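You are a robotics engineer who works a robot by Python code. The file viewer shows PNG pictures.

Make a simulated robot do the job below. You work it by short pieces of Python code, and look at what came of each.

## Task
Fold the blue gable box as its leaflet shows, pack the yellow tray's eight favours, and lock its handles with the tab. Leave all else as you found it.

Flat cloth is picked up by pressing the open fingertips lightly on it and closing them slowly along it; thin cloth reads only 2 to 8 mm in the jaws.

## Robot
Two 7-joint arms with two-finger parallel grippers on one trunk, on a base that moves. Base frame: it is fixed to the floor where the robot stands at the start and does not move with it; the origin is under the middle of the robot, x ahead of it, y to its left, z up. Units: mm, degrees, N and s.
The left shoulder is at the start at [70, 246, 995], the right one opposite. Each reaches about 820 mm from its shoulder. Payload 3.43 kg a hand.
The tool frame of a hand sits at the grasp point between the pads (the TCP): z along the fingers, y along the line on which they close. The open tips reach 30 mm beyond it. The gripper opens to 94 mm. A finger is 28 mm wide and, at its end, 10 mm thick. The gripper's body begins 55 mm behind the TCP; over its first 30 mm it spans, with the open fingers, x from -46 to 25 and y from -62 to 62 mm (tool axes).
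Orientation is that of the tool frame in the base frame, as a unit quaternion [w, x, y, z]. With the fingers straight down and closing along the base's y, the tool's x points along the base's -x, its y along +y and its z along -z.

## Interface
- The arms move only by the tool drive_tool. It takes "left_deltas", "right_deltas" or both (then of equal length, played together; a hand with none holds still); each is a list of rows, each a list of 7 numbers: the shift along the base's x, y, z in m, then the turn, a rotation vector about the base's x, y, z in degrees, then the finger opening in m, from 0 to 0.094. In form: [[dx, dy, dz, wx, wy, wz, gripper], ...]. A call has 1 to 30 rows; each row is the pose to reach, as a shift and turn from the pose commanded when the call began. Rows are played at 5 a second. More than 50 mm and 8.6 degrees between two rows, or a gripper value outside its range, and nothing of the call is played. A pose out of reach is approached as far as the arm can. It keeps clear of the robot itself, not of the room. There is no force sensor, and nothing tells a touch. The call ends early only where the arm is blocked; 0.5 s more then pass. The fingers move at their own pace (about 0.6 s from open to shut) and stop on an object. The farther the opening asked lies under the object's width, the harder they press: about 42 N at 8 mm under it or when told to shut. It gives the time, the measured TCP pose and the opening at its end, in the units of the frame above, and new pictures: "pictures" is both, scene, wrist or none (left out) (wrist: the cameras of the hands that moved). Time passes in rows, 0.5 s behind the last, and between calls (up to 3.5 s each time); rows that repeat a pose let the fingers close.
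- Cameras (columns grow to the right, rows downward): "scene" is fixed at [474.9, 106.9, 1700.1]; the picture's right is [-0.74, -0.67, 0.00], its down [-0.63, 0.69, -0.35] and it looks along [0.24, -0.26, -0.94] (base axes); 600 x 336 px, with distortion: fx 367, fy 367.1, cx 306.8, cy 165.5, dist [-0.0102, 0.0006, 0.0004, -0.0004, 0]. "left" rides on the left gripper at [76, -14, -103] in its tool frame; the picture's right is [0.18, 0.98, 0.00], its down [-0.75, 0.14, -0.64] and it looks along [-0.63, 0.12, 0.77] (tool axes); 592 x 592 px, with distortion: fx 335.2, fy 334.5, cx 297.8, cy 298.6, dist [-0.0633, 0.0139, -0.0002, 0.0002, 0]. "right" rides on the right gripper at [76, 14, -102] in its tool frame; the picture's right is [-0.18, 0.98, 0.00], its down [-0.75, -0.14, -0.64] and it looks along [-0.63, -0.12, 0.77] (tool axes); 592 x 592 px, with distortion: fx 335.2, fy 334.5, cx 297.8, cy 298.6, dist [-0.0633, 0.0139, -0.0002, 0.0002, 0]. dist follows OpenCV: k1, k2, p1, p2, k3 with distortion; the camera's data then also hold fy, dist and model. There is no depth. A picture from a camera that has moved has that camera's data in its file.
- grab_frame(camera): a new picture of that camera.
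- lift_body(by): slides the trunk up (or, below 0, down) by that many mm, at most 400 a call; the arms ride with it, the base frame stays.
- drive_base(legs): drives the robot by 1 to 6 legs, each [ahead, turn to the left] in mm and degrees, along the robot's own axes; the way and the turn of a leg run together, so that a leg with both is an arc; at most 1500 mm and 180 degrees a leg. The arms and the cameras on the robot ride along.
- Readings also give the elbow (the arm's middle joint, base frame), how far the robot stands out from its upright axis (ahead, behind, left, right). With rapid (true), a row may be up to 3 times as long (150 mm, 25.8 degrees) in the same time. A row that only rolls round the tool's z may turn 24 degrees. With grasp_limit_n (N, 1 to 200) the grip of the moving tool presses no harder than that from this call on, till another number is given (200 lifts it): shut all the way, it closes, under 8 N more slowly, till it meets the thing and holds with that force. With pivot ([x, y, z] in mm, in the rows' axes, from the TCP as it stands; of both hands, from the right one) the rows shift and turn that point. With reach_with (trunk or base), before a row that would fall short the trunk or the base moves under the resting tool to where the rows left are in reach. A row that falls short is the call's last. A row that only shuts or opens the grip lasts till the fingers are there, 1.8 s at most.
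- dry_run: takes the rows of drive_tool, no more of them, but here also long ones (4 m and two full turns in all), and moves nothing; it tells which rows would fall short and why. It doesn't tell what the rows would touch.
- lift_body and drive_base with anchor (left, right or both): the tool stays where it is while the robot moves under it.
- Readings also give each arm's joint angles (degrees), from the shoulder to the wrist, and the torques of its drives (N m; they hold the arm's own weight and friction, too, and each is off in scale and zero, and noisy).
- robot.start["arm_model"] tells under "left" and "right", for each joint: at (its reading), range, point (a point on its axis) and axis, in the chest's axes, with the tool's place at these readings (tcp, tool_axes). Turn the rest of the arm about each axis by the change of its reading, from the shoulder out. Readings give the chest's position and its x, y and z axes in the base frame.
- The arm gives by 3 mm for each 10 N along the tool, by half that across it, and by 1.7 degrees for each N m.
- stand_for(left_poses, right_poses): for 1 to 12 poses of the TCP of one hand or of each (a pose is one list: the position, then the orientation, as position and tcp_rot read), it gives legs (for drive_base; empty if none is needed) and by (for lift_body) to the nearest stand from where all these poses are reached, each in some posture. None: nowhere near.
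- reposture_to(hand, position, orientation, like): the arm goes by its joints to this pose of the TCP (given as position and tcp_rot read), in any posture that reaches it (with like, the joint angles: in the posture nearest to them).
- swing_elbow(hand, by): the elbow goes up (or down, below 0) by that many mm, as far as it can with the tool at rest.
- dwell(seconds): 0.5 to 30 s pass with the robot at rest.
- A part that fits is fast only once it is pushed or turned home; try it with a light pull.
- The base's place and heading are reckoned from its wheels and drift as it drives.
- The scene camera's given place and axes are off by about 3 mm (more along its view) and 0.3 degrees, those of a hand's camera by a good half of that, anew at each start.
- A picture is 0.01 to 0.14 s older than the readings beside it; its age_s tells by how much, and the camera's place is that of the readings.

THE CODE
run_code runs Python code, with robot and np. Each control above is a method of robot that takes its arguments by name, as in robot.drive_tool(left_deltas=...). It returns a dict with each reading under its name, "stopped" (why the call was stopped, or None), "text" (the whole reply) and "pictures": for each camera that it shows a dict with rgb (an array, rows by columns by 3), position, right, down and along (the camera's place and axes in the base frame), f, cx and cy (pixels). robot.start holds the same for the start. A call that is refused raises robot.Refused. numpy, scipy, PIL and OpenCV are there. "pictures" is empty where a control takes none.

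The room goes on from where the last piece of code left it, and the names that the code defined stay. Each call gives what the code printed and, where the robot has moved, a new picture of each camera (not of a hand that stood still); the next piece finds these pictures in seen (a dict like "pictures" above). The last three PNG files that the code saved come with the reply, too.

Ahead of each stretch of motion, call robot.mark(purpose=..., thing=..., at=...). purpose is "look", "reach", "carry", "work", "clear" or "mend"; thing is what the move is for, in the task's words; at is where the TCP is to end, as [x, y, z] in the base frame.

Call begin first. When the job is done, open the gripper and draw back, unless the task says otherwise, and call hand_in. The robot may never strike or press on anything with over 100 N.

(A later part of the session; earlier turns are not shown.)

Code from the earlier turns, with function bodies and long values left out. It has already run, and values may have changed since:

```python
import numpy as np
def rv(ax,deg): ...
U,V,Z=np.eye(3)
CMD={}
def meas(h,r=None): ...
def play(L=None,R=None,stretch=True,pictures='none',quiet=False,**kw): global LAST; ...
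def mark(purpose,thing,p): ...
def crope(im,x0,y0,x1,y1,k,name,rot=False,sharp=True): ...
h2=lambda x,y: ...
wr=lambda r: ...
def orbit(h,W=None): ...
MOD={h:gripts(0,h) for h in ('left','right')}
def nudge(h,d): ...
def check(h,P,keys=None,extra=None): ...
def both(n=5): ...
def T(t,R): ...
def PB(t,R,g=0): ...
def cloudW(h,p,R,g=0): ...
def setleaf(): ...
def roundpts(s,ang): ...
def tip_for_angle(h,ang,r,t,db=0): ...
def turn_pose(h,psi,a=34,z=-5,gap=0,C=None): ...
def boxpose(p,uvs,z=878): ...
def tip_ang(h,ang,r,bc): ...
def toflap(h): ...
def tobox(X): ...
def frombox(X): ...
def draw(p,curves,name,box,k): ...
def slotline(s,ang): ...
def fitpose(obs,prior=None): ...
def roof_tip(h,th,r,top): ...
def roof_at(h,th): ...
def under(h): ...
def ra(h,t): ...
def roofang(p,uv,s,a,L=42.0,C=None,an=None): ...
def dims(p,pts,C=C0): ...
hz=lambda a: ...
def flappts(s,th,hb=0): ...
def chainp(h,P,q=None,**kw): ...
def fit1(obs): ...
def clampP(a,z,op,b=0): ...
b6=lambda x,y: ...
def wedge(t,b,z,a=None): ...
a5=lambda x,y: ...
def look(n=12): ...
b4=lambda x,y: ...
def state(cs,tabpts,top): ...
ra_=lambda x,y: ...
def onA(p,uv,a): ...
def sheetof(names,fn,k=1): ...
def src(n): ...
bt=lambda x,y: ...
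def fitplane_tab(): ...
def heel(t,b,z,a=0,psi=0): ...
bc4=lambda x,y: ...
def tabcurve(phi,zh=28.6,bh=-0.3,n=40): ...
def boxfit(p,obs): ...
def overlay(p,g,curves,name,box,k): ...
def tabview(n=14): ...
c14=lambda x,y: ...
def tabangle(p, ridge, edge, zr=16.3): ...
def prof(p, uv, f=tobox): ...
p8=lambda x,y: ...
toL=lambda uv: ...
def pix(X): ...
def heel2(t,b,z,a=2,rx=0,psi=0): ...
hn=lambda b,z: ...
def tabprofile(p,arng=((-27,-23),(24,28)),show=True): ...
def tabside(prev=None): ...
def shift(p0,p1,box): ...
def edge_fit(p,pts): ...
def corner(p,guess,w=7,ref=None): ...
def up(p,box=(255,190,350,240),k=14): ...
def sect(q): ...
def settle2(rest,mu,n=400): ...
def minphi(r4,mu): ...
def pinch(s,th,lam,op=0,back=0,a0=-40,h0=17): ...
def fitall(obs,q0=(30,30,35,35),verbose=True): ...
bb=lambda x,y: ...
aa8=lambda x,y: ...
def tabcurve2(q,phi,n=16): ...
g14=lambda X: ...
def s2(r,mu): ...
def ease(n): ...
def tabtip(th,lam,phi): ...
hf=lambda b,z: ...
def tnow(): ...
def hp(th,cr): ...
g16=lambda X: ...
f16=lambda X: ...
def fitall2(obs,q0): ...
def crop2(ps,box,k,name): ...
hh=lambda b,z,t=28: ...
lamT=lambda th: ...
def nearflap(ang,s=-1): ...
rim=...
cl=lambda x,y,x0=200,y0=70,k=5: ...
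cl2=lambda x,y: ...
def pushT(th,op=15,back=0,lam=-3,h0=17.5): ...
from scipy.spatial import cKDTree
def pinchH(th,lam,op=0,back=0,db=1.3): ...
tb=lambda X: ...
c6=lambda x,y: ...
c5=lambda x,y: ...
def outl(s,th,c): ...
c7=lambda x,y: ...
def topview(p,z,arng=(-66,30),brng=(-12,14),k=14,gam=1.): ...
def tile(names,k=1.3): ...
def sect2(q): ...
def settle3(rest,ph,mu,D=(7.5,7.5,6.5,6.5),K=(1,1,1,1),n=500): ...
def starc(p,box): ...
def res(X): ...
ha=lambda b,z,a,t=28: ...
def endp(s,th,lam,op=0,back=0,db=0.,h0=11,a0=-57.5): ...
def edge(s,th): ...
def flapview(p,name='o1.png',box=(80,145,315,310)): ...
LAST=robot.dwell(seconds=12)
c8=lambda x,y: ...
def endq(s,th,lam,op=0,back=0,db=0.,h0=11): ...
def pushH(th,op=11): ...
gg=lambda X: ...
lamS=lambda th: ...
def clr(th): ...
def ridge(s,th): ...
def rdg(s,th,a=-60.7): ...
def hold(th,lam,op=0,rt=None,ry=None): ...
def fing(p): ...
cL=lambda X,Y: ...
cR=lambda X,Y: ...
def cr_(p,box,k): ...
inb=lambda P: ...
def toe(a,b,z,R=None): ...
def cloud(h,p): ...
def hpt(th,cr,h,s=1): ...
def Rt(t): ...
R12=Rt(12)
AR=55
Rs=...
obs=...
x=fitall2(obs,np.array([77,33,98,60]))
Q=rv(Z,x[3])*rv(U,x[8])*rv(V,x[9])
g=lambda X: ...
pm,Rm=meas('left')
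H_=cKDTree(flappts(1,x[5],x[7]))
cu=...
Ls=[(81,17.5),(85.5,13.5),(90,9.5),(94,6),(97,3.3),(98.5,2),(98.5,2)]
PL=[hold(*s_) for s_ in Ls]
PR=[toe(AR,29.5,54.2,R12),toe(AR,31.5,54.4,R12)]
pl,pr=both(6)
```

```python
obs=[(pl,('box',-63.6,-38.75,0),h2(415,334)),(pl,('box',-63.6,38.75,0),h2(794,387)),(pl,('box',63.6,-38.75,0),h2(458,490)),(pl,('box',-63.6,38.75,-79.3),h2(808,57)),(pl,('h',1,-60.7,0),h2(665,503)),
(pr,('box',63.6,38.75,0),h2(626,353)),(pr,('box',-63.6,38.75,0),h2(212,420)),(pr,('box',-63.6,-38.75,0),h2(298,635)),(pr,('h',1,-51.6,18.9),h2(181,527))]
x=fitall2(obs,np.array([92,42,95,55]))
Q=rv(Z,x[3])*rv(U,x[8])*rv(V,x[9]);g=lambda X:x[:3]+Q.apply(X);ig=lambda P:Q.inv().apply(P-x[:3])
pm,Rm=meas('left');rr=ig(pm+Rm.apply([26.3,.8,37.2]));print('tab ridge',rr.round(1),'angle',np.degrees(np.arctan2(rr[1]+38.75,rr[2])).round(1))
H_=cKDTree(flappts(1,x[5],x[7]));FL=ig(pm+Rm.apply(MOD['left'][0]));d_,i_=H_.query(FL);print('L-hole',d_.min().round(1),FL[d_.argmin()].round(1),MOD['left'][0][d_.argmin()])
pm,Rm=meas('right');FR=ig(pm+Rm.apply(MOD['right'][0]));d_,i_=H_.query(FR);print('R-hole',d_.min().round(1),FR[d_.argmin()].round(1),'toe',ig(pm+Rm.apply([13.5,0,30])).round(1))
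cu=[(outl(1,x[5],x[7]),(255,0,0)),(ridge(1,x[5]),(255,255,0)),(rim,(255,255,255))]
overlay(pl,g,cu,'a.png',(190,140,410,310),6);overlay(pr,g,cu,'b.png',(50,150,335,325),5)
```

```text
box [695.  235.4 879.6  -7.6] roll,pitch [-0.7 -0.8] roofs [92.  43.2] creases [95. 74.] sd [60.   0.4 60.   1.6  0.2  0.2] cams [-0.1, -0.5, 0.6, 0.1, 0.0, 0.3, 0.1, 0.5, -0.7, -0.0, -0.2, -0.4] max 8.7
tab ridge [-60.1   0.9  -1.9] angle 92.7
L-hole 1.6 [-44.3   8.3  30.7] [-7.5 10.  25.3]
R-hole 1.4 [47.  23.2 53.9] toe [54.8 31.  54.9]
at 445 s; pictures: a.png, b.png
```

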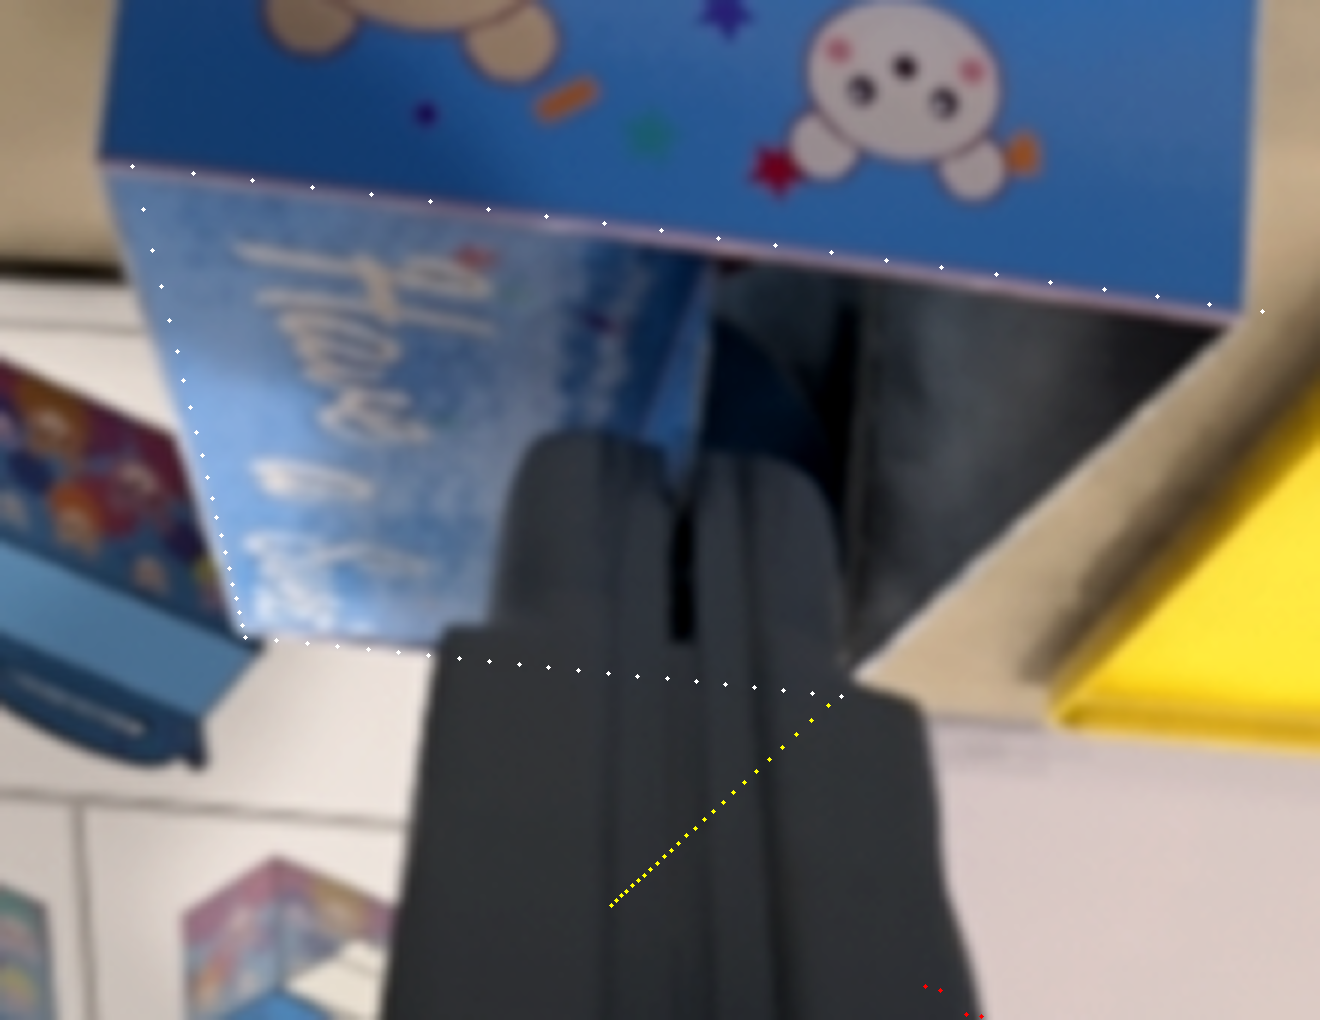

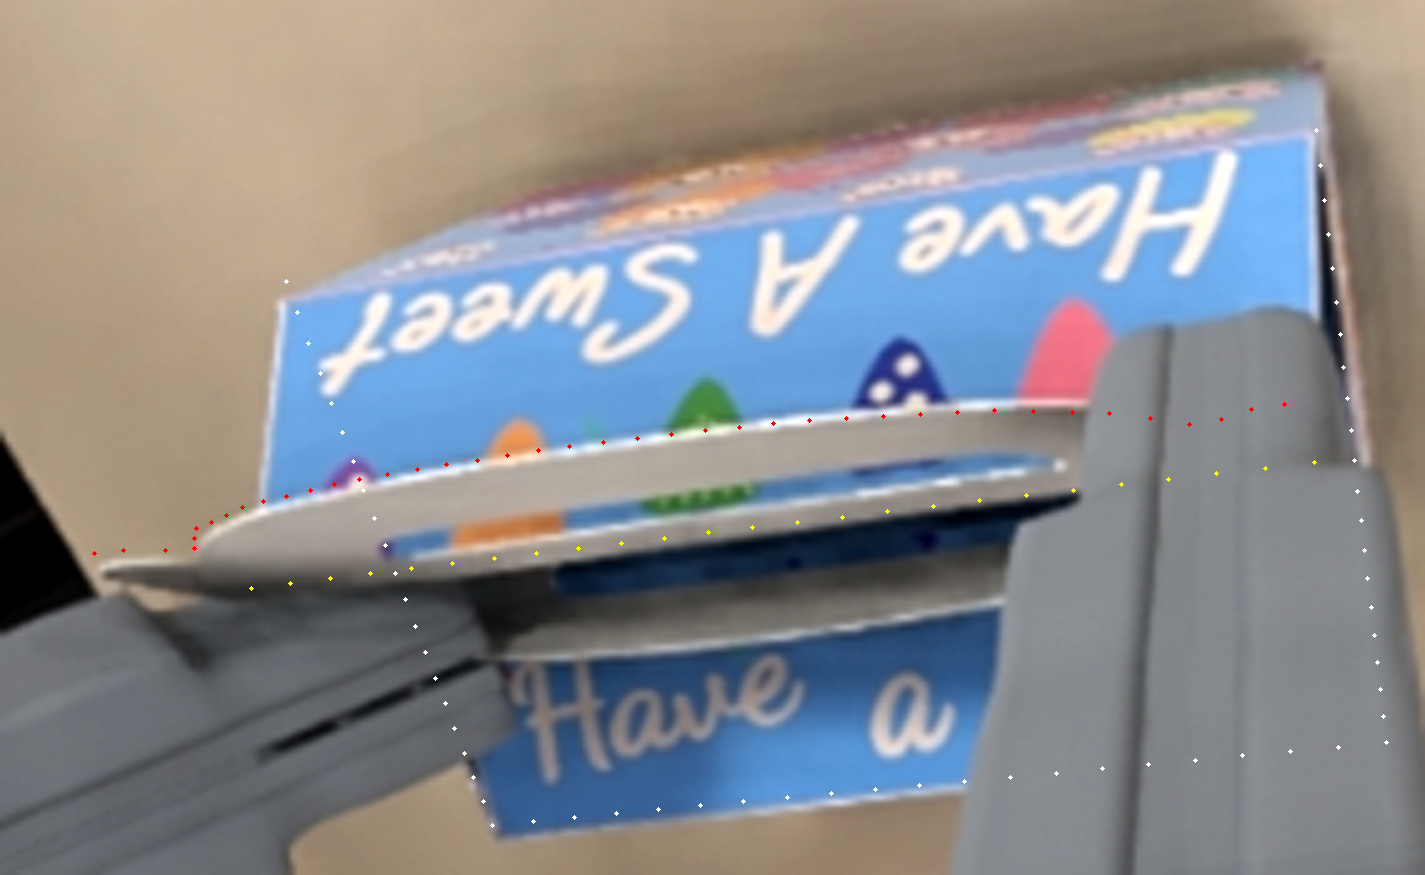

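```python
PR=[toe(AR,b_,z_,R12) for b_,z_ in ((26,58),(16,60.5),(8,58),(4.5,50),(5.5,42.5),(11,39.8),(17.5,41.5),(22.5,43.8),(24,44.5))]
PL=[hold(94,5),hold(89,8.5),hold(87,10.5)]
for r_ in PR:
    FR,_=cloud('right',r_);print(cKDTree(flappts(-1,85.5,96)).query(FR)[0].min().round(1),cKDTree(flappts(1,45,55)).query(FR)[0].min().round(1),end=' | ')
mark('mend','blue gable box: hold the hole roof open again',PR[-1][0])
play(L=PL,R=PR,stretch=False)
pl,pr=both(6)
```

```text
21.6 1.5 | 24.8 4.5 | 24.0 6.6 | 17.6 7.8 | 11.0 5.5 | 7.5 0.3 | 7.8 0.4 | 9.0 0.2 | 9.4 0.2 | t 447.0 chest z 1255.1
left at [628.5 236.8 926.4] err [ 0.8 -0.5  0.8] rot err [ 0.1  0.  -0.5] w 0.0 q [66.5, 15.8, 76.6, 107.4, -17.9, 108.7, -124.9]
right at [750.1 231.2 950.2] err [-1.3 -1.6  0. ] rot err [0.1 0.1 0.2] w 0.1 q [108.2, 1.8, 35.5, 69.7, -19.3, -51.5, 143.3]
at 447 s; pictures: scene, right, left, L.png, R.png
```

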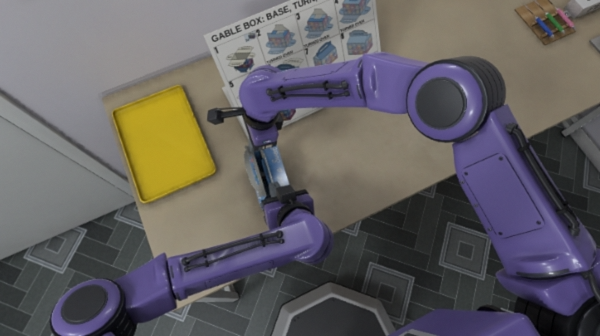

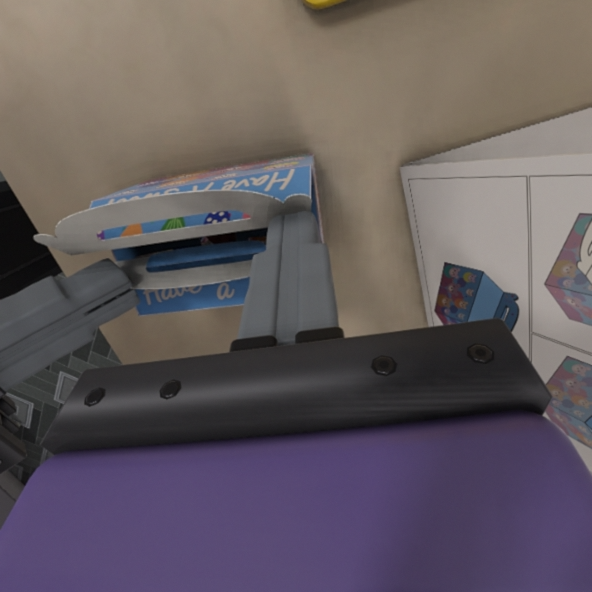

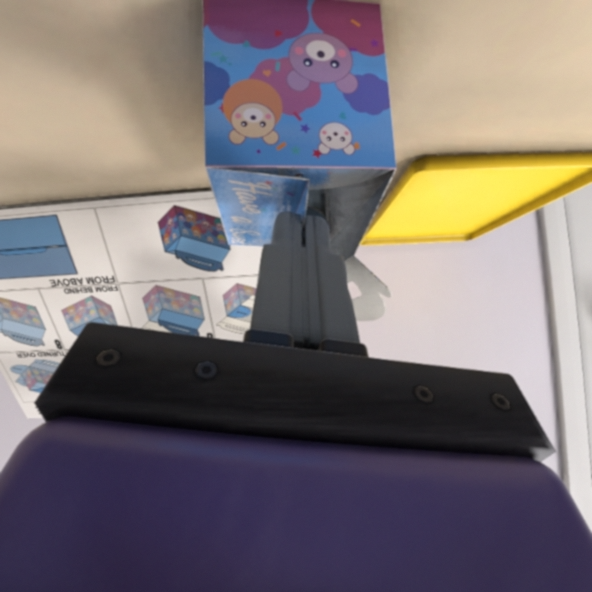

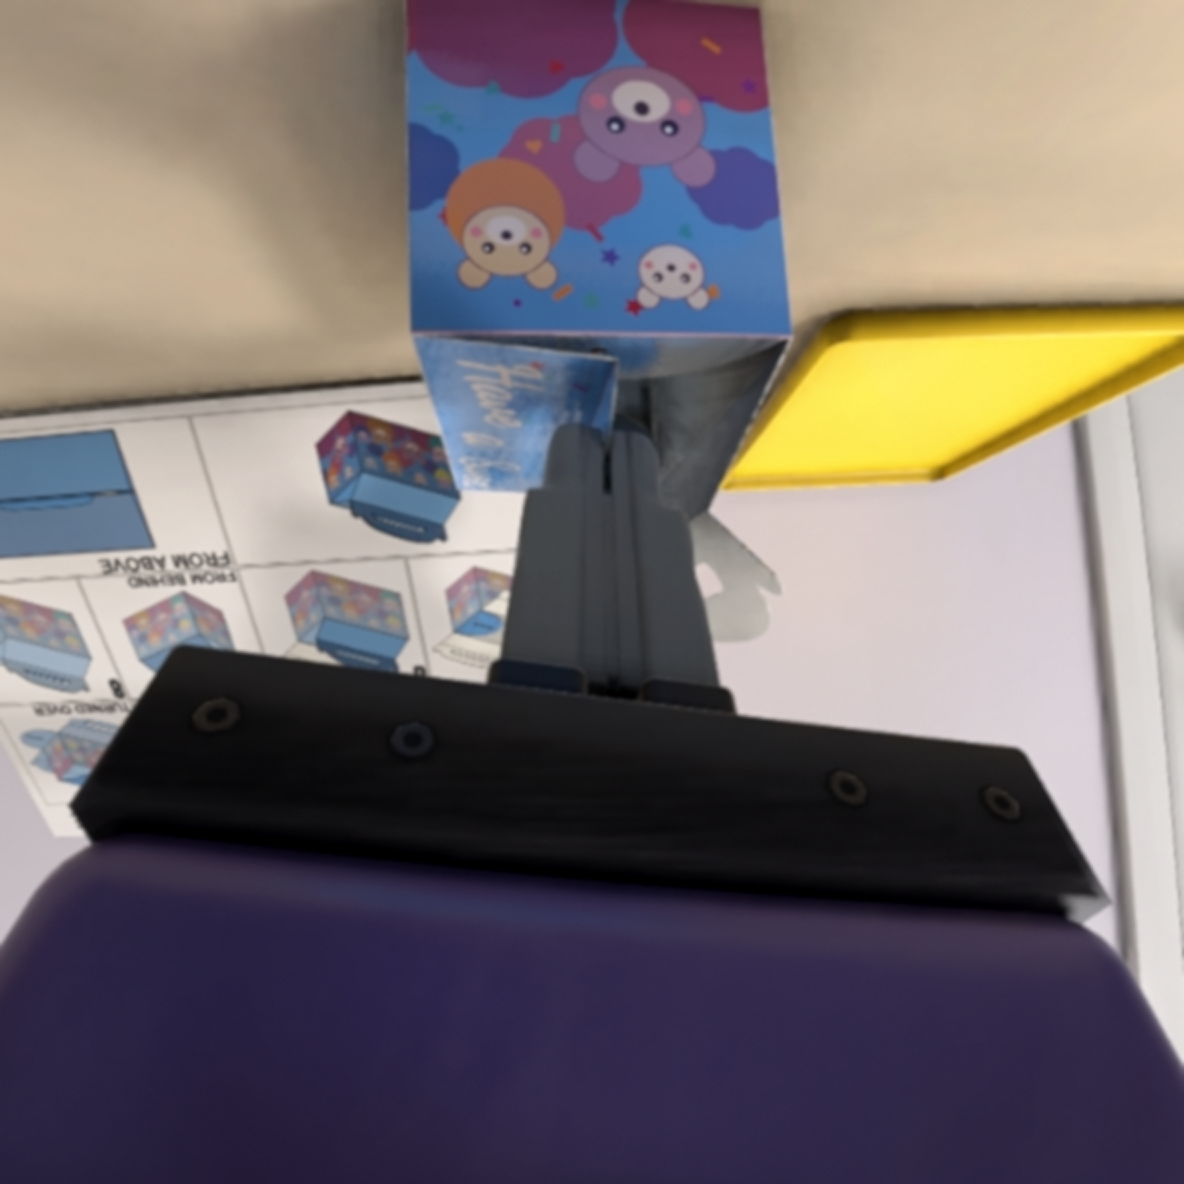

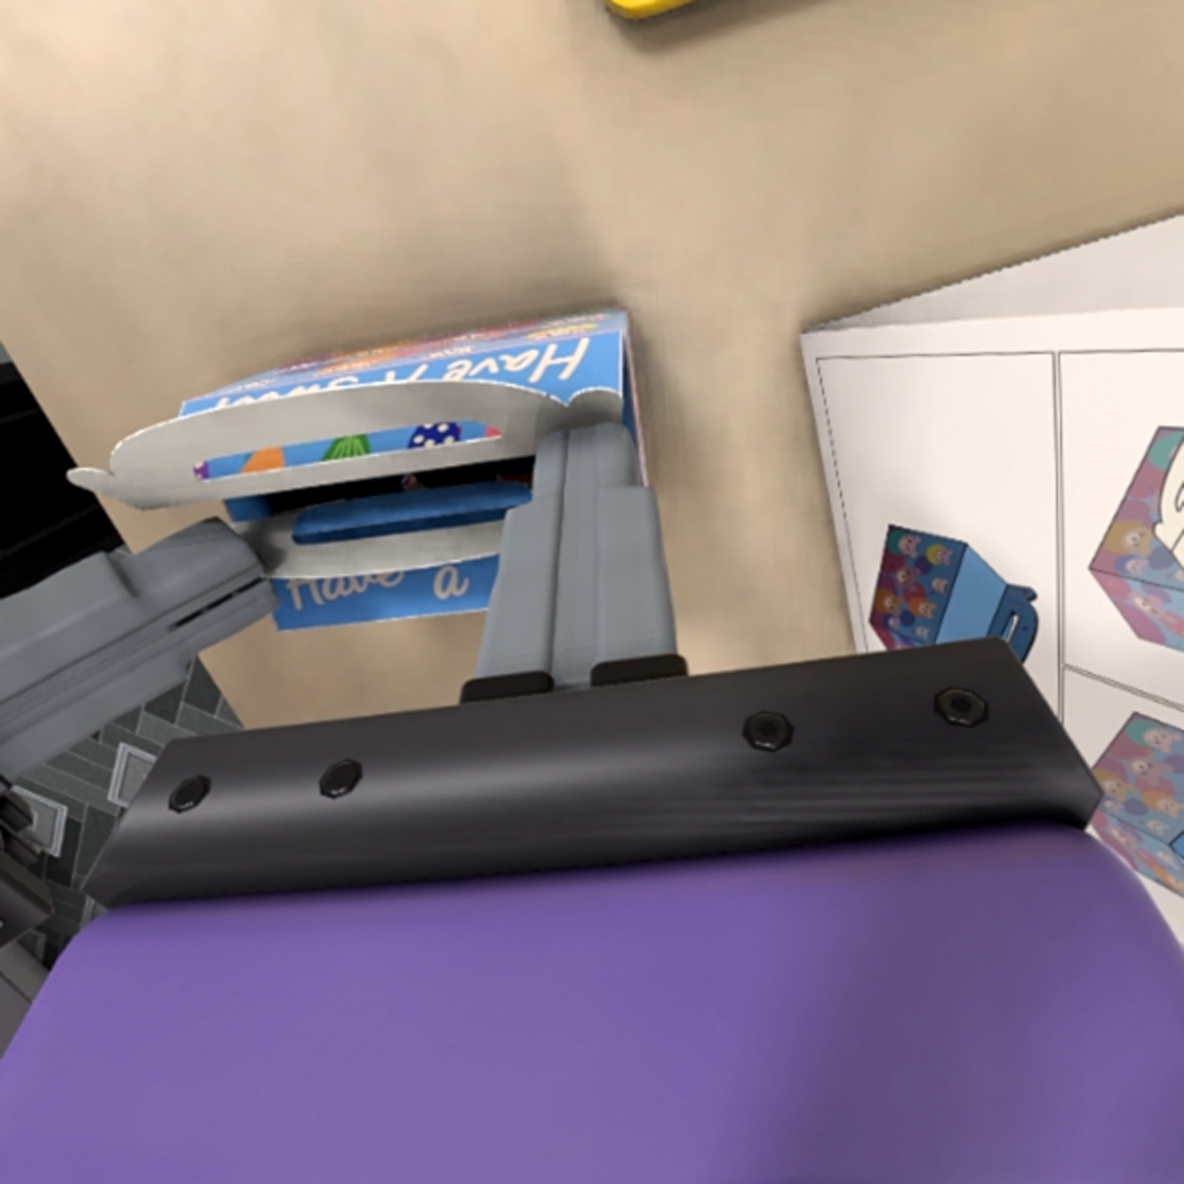

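```python
obs=[(pl,('box',-63.6,-38.75,0),h2(412,333)),(pl,('box',-63.6,38.75,0),h2(791,335)),(pl,('box',63.6,-38.75,0),h2(458,490)),(pl,('box',-63.6,38.75,-79.3),h2(760,10)),(pl,('h',1,-60.7,0),h2(707,511)),(pl,('h',-1,-60.7,0),h2(617,357)),(pl,('h',1,-51.6,18.9),h2(754,589)),
(pr,('box',63.6,38.75,0),h2(623,329)),(pr,('box',-63.6,38.75,0),h2(183,402)),(pr,('box',-63.6,-38.75,0),h2(276,630)),(pr,('h',1,-51.6,18.9),h2(111,474)),(pr,('h',1,-60.7,0),h2(142,509)),(pr,('h',1,51.6,18.9),h2(567,404))]
x=fitall2(obs,np.array([85,30,95,65]))
Q=rv(Z,x[3])*rv(U,x[8])*rv(V,x[9])
pm,Rm=meas('left');print('ridge in tool',Rm.inv().apply(g(rdg(-1,x[4]))-pm).round(1))
H_=cKDTree(flappts(1,x[5],x[7]))
for th,lam in ((91,7),(95,3),(98.5,2),(100,1)):
    p=hold(th,lam);FL=ig(p[0]+p[1].apply(MOD['left'][0]));rr=ig(p[0]+p[1].apply([26.3,.8,37.2]));print(th,lam,H_.query(FL)[0].min().round(1),rr.round(1),np.hypot(rr[1]+38.75,rr[2]).round(1))
cu=[(outl(1,x[5],x[7]),(255,0,0)),(ridge(1,x[5]),(255,255,0)),(rim,(255,255,255))]
overlay(pl,g,cu,'a.png',(190,140,410,330),5)
```

```text
box [696.  233.7 878.2  -7.1] roll,pitch [0.3 0. ] roofs [84.9 28. ] creases [95.  68.8] sd [ 0.4  0.3 60.   0.9  0.2  0.2] cams [0.2, -0.4, 0.1, -0.0, 0.4, -0.0, -0.2, 0.4, -0.0, 0.1, -0.4, -0.1] max 3.4
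ridge in tool [27.3  0.1 36.7]
91 7 9.6 [-60.6   4.2   0.4] 42.9
95 3 7.5 [-60.6   4.   -2.5] 42.8
98.5 2 5.8 [-60.5   3.7  -5.1] 42.7
100 1 4.7 [-60.5   3.5  -6.2] 42.7
at 447 s; pictures: a.png
```

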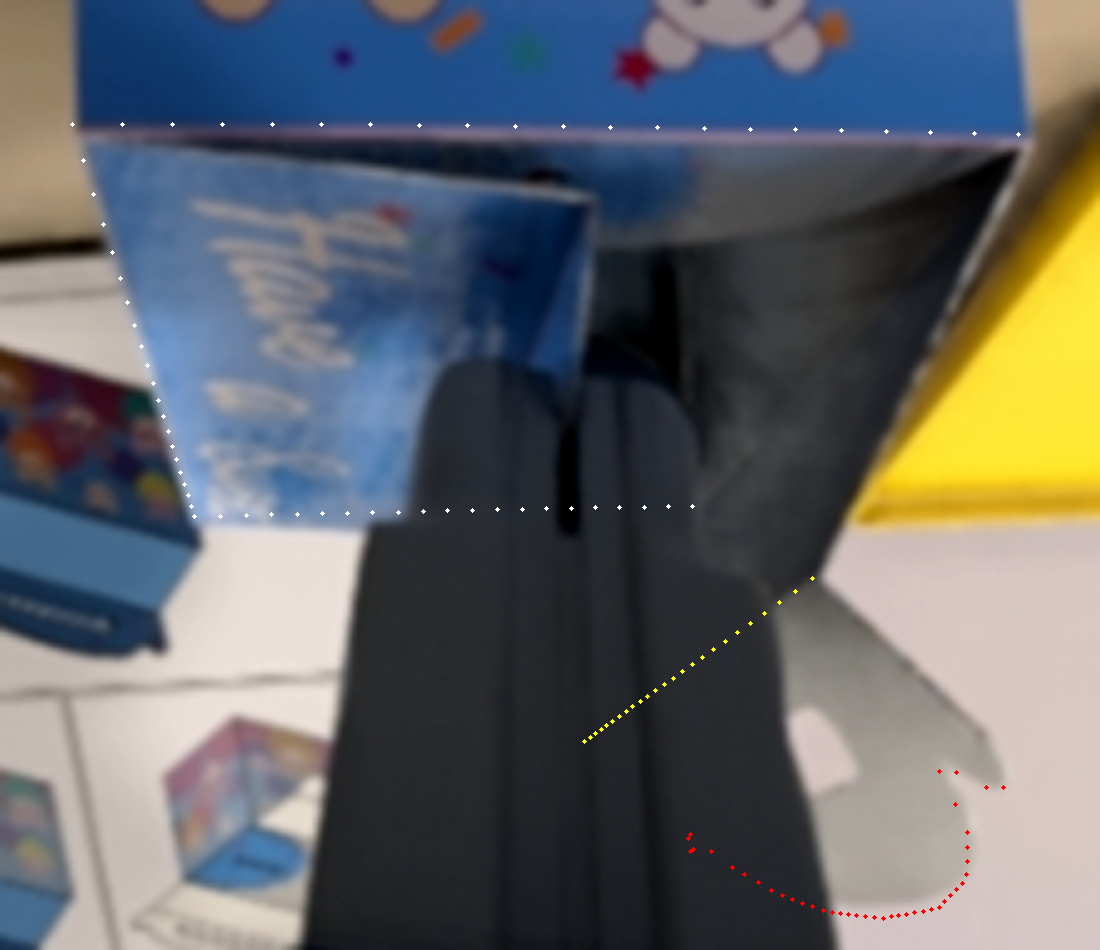

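```python
PL=[hold(*s_) for s_ in ((90.5,8),(94.5,5),(97.5,3),(99.5,2),(99.5,2))]
mark('mend','blue gable box: crease the tab roof deeper',PL[-1][0])
play(L=PL)
print(LAST['left_joint torques'])
pl,pr=both(6)
pm,Rm=meas('left');rr=ig(pm+Rm.apply([26.8,.5,37]));print('tab ridge',rr.round(1),'angle',np.degrees(np.arctan2(rr[1]+38.75,rr[2])).round(1))
```

```text
t 448.2 chest z 1254.9
left at [628.2 242.4 919. ] err [-0.2 -1.   1.7] rot err [ 0.1 -0.3 -0.5] w 0.0 q [61.4, 21.5, 80.3, 110.1, -18.5, 99.6, -118.9]
[10.34, -1.1, 6.65, 4.39, -0.3, -0.25, 0.14]
tab ridge [-60.9   2.3  -4.2] angle 95.9
at 448 s; pictures: scene, left, L.png, R.png
```

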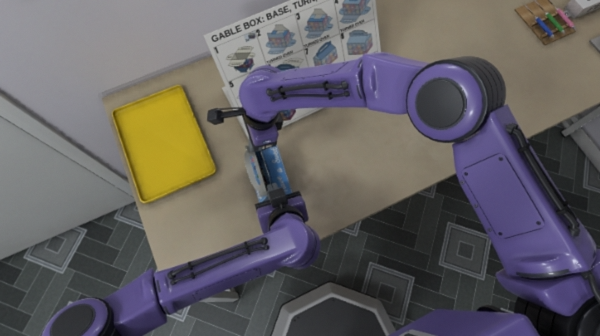

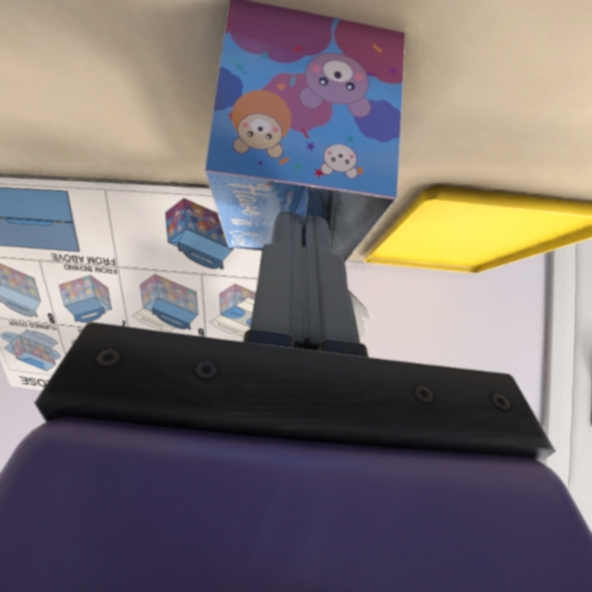

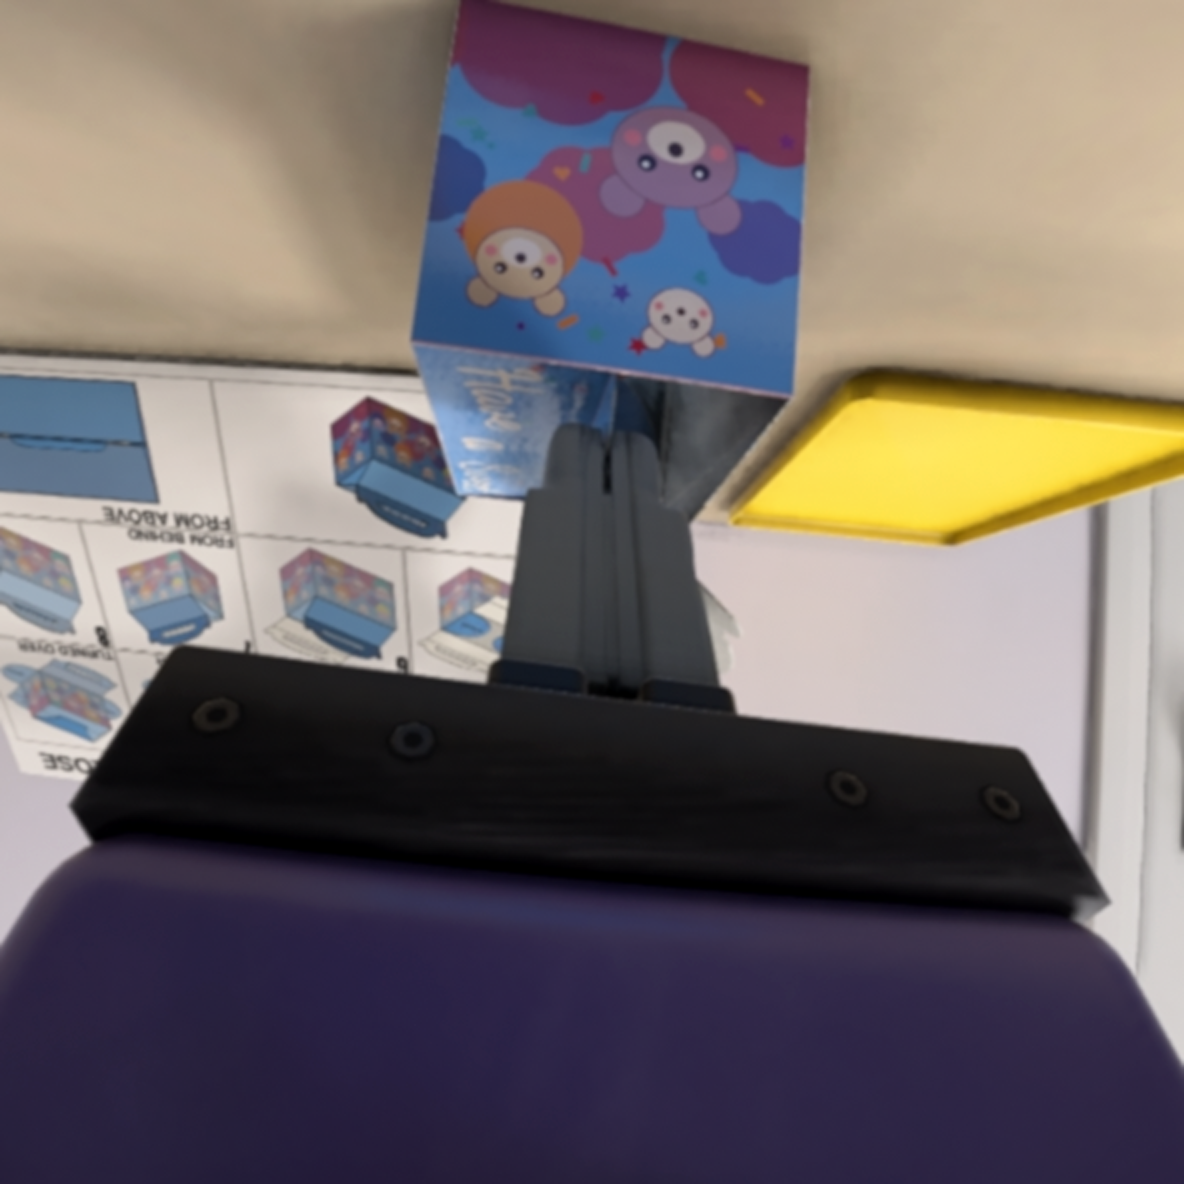

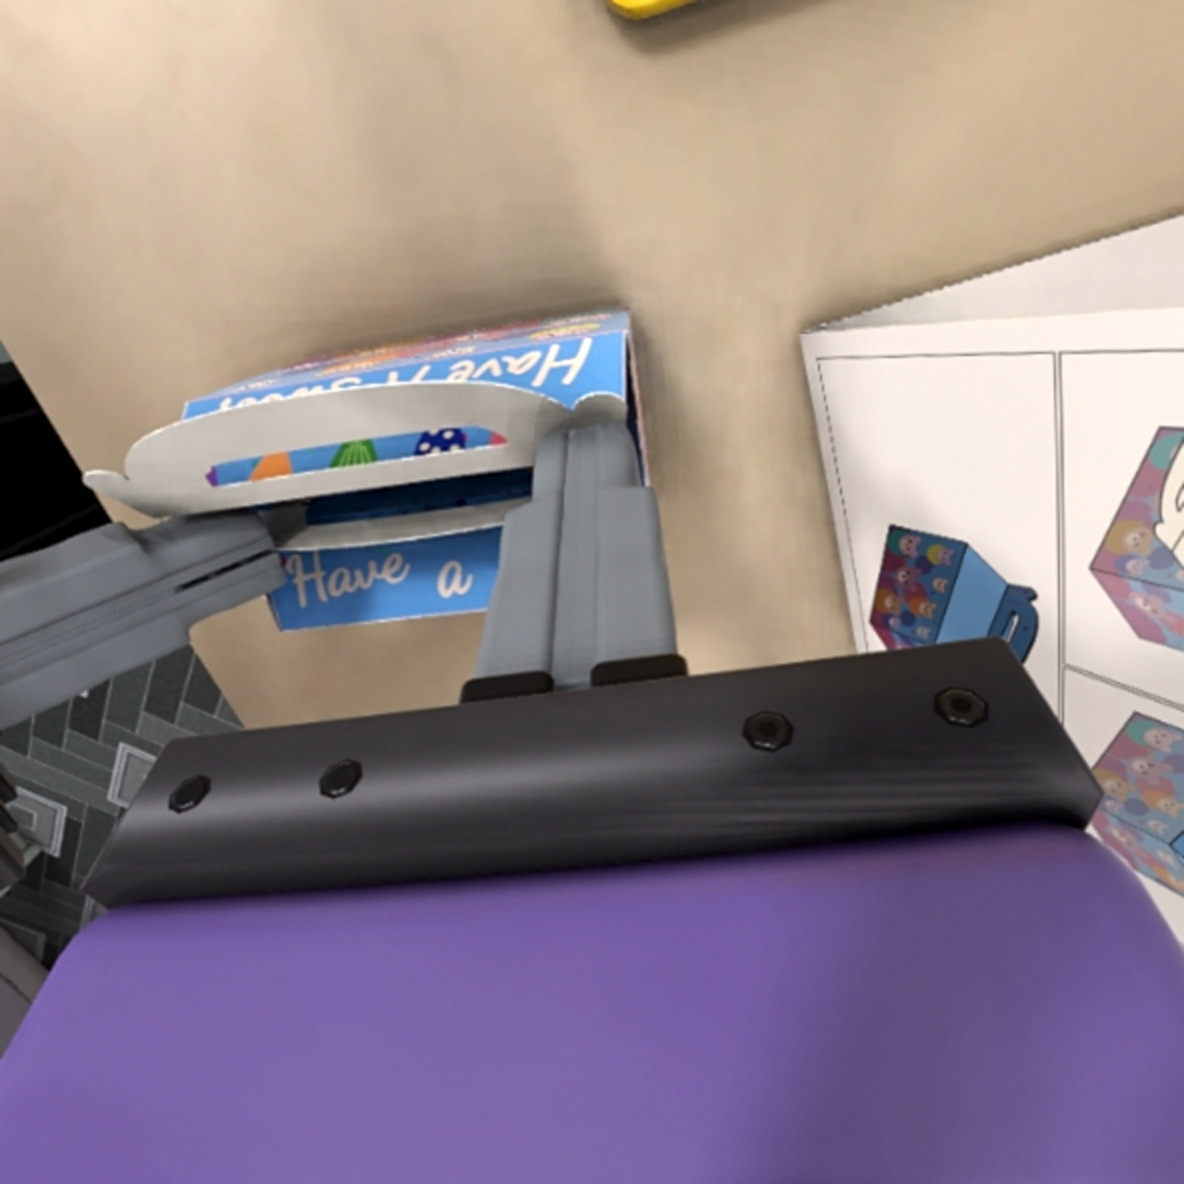

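```python
Ls=[(96,3.5,0),(91,8,0),(84,14,0),(76,20.5,0),(67,25,0),(58,24,0),(51,20,0),(47.5,16,0),(46.5,15,5),(46.5,15,10),(46.5,15,12)]
PL=[hold(*s_) for s_ in Ls]
PR=[CMD['right']]*6+[toe(AR,22,46.5,R12),toe(AR,19,50.5,R12),toe(AR,16,56.5,Rt(14)),toe(AR,13,64,Rt(17)),toe(54.6,9.5,74,Rt(21)),toe(54.3,6.3,84,Rt(25)),toe(54,4.5,90.5,Rt(27.3)),toe(54,4.1,92.7,Rt(28))]
for i,r_ in enumerate(PR):
    s_=Ls[min(i,len(Ls)-1)];FR,_=cloud('right',r_);print(cKDTree(flappts(-1,s_[0]-1.5,s_[0]+s_[1]-1.5)).query(FR)[0].min().round(1),end=' | ')
mark('mend','blue gable box: let both roofs come up',PL[-1][0])
play(L=PL,R=PR,stretch=False)
pl,pr=both(8)
crope(pl['rgb'],210,80,420,300,5,'a.png')
```

```text
15.3 | 12.1 | 7.7 | 6.2 | 7.2 | 7.4 | 6.7 | 5.2 | 3.9 | 3.4 | 8.7 | 16.1 | 21.0 | 22.7 | t 451.5 chest z 1255.5
left at [626.1 221.5 951.4] err [ 0.2 -1.  -0.1] rot err [ 0.4  0.2 -0.5] w 11.7 q [71.0, 10.7, 76.4, 106.1, -16.5, 116.9, -130.9]
right at [746.5 205.9 991.2] err [-0.8 -0.8 -0.8] rot err [0.1 0.  0.1] w 0.1 q [110.3, 19.8, 43.2, 81.6, -19.6, -44.3, 131.2]
at 452 s; pictures: scene, right, left, L.png, R.png, a.png
```

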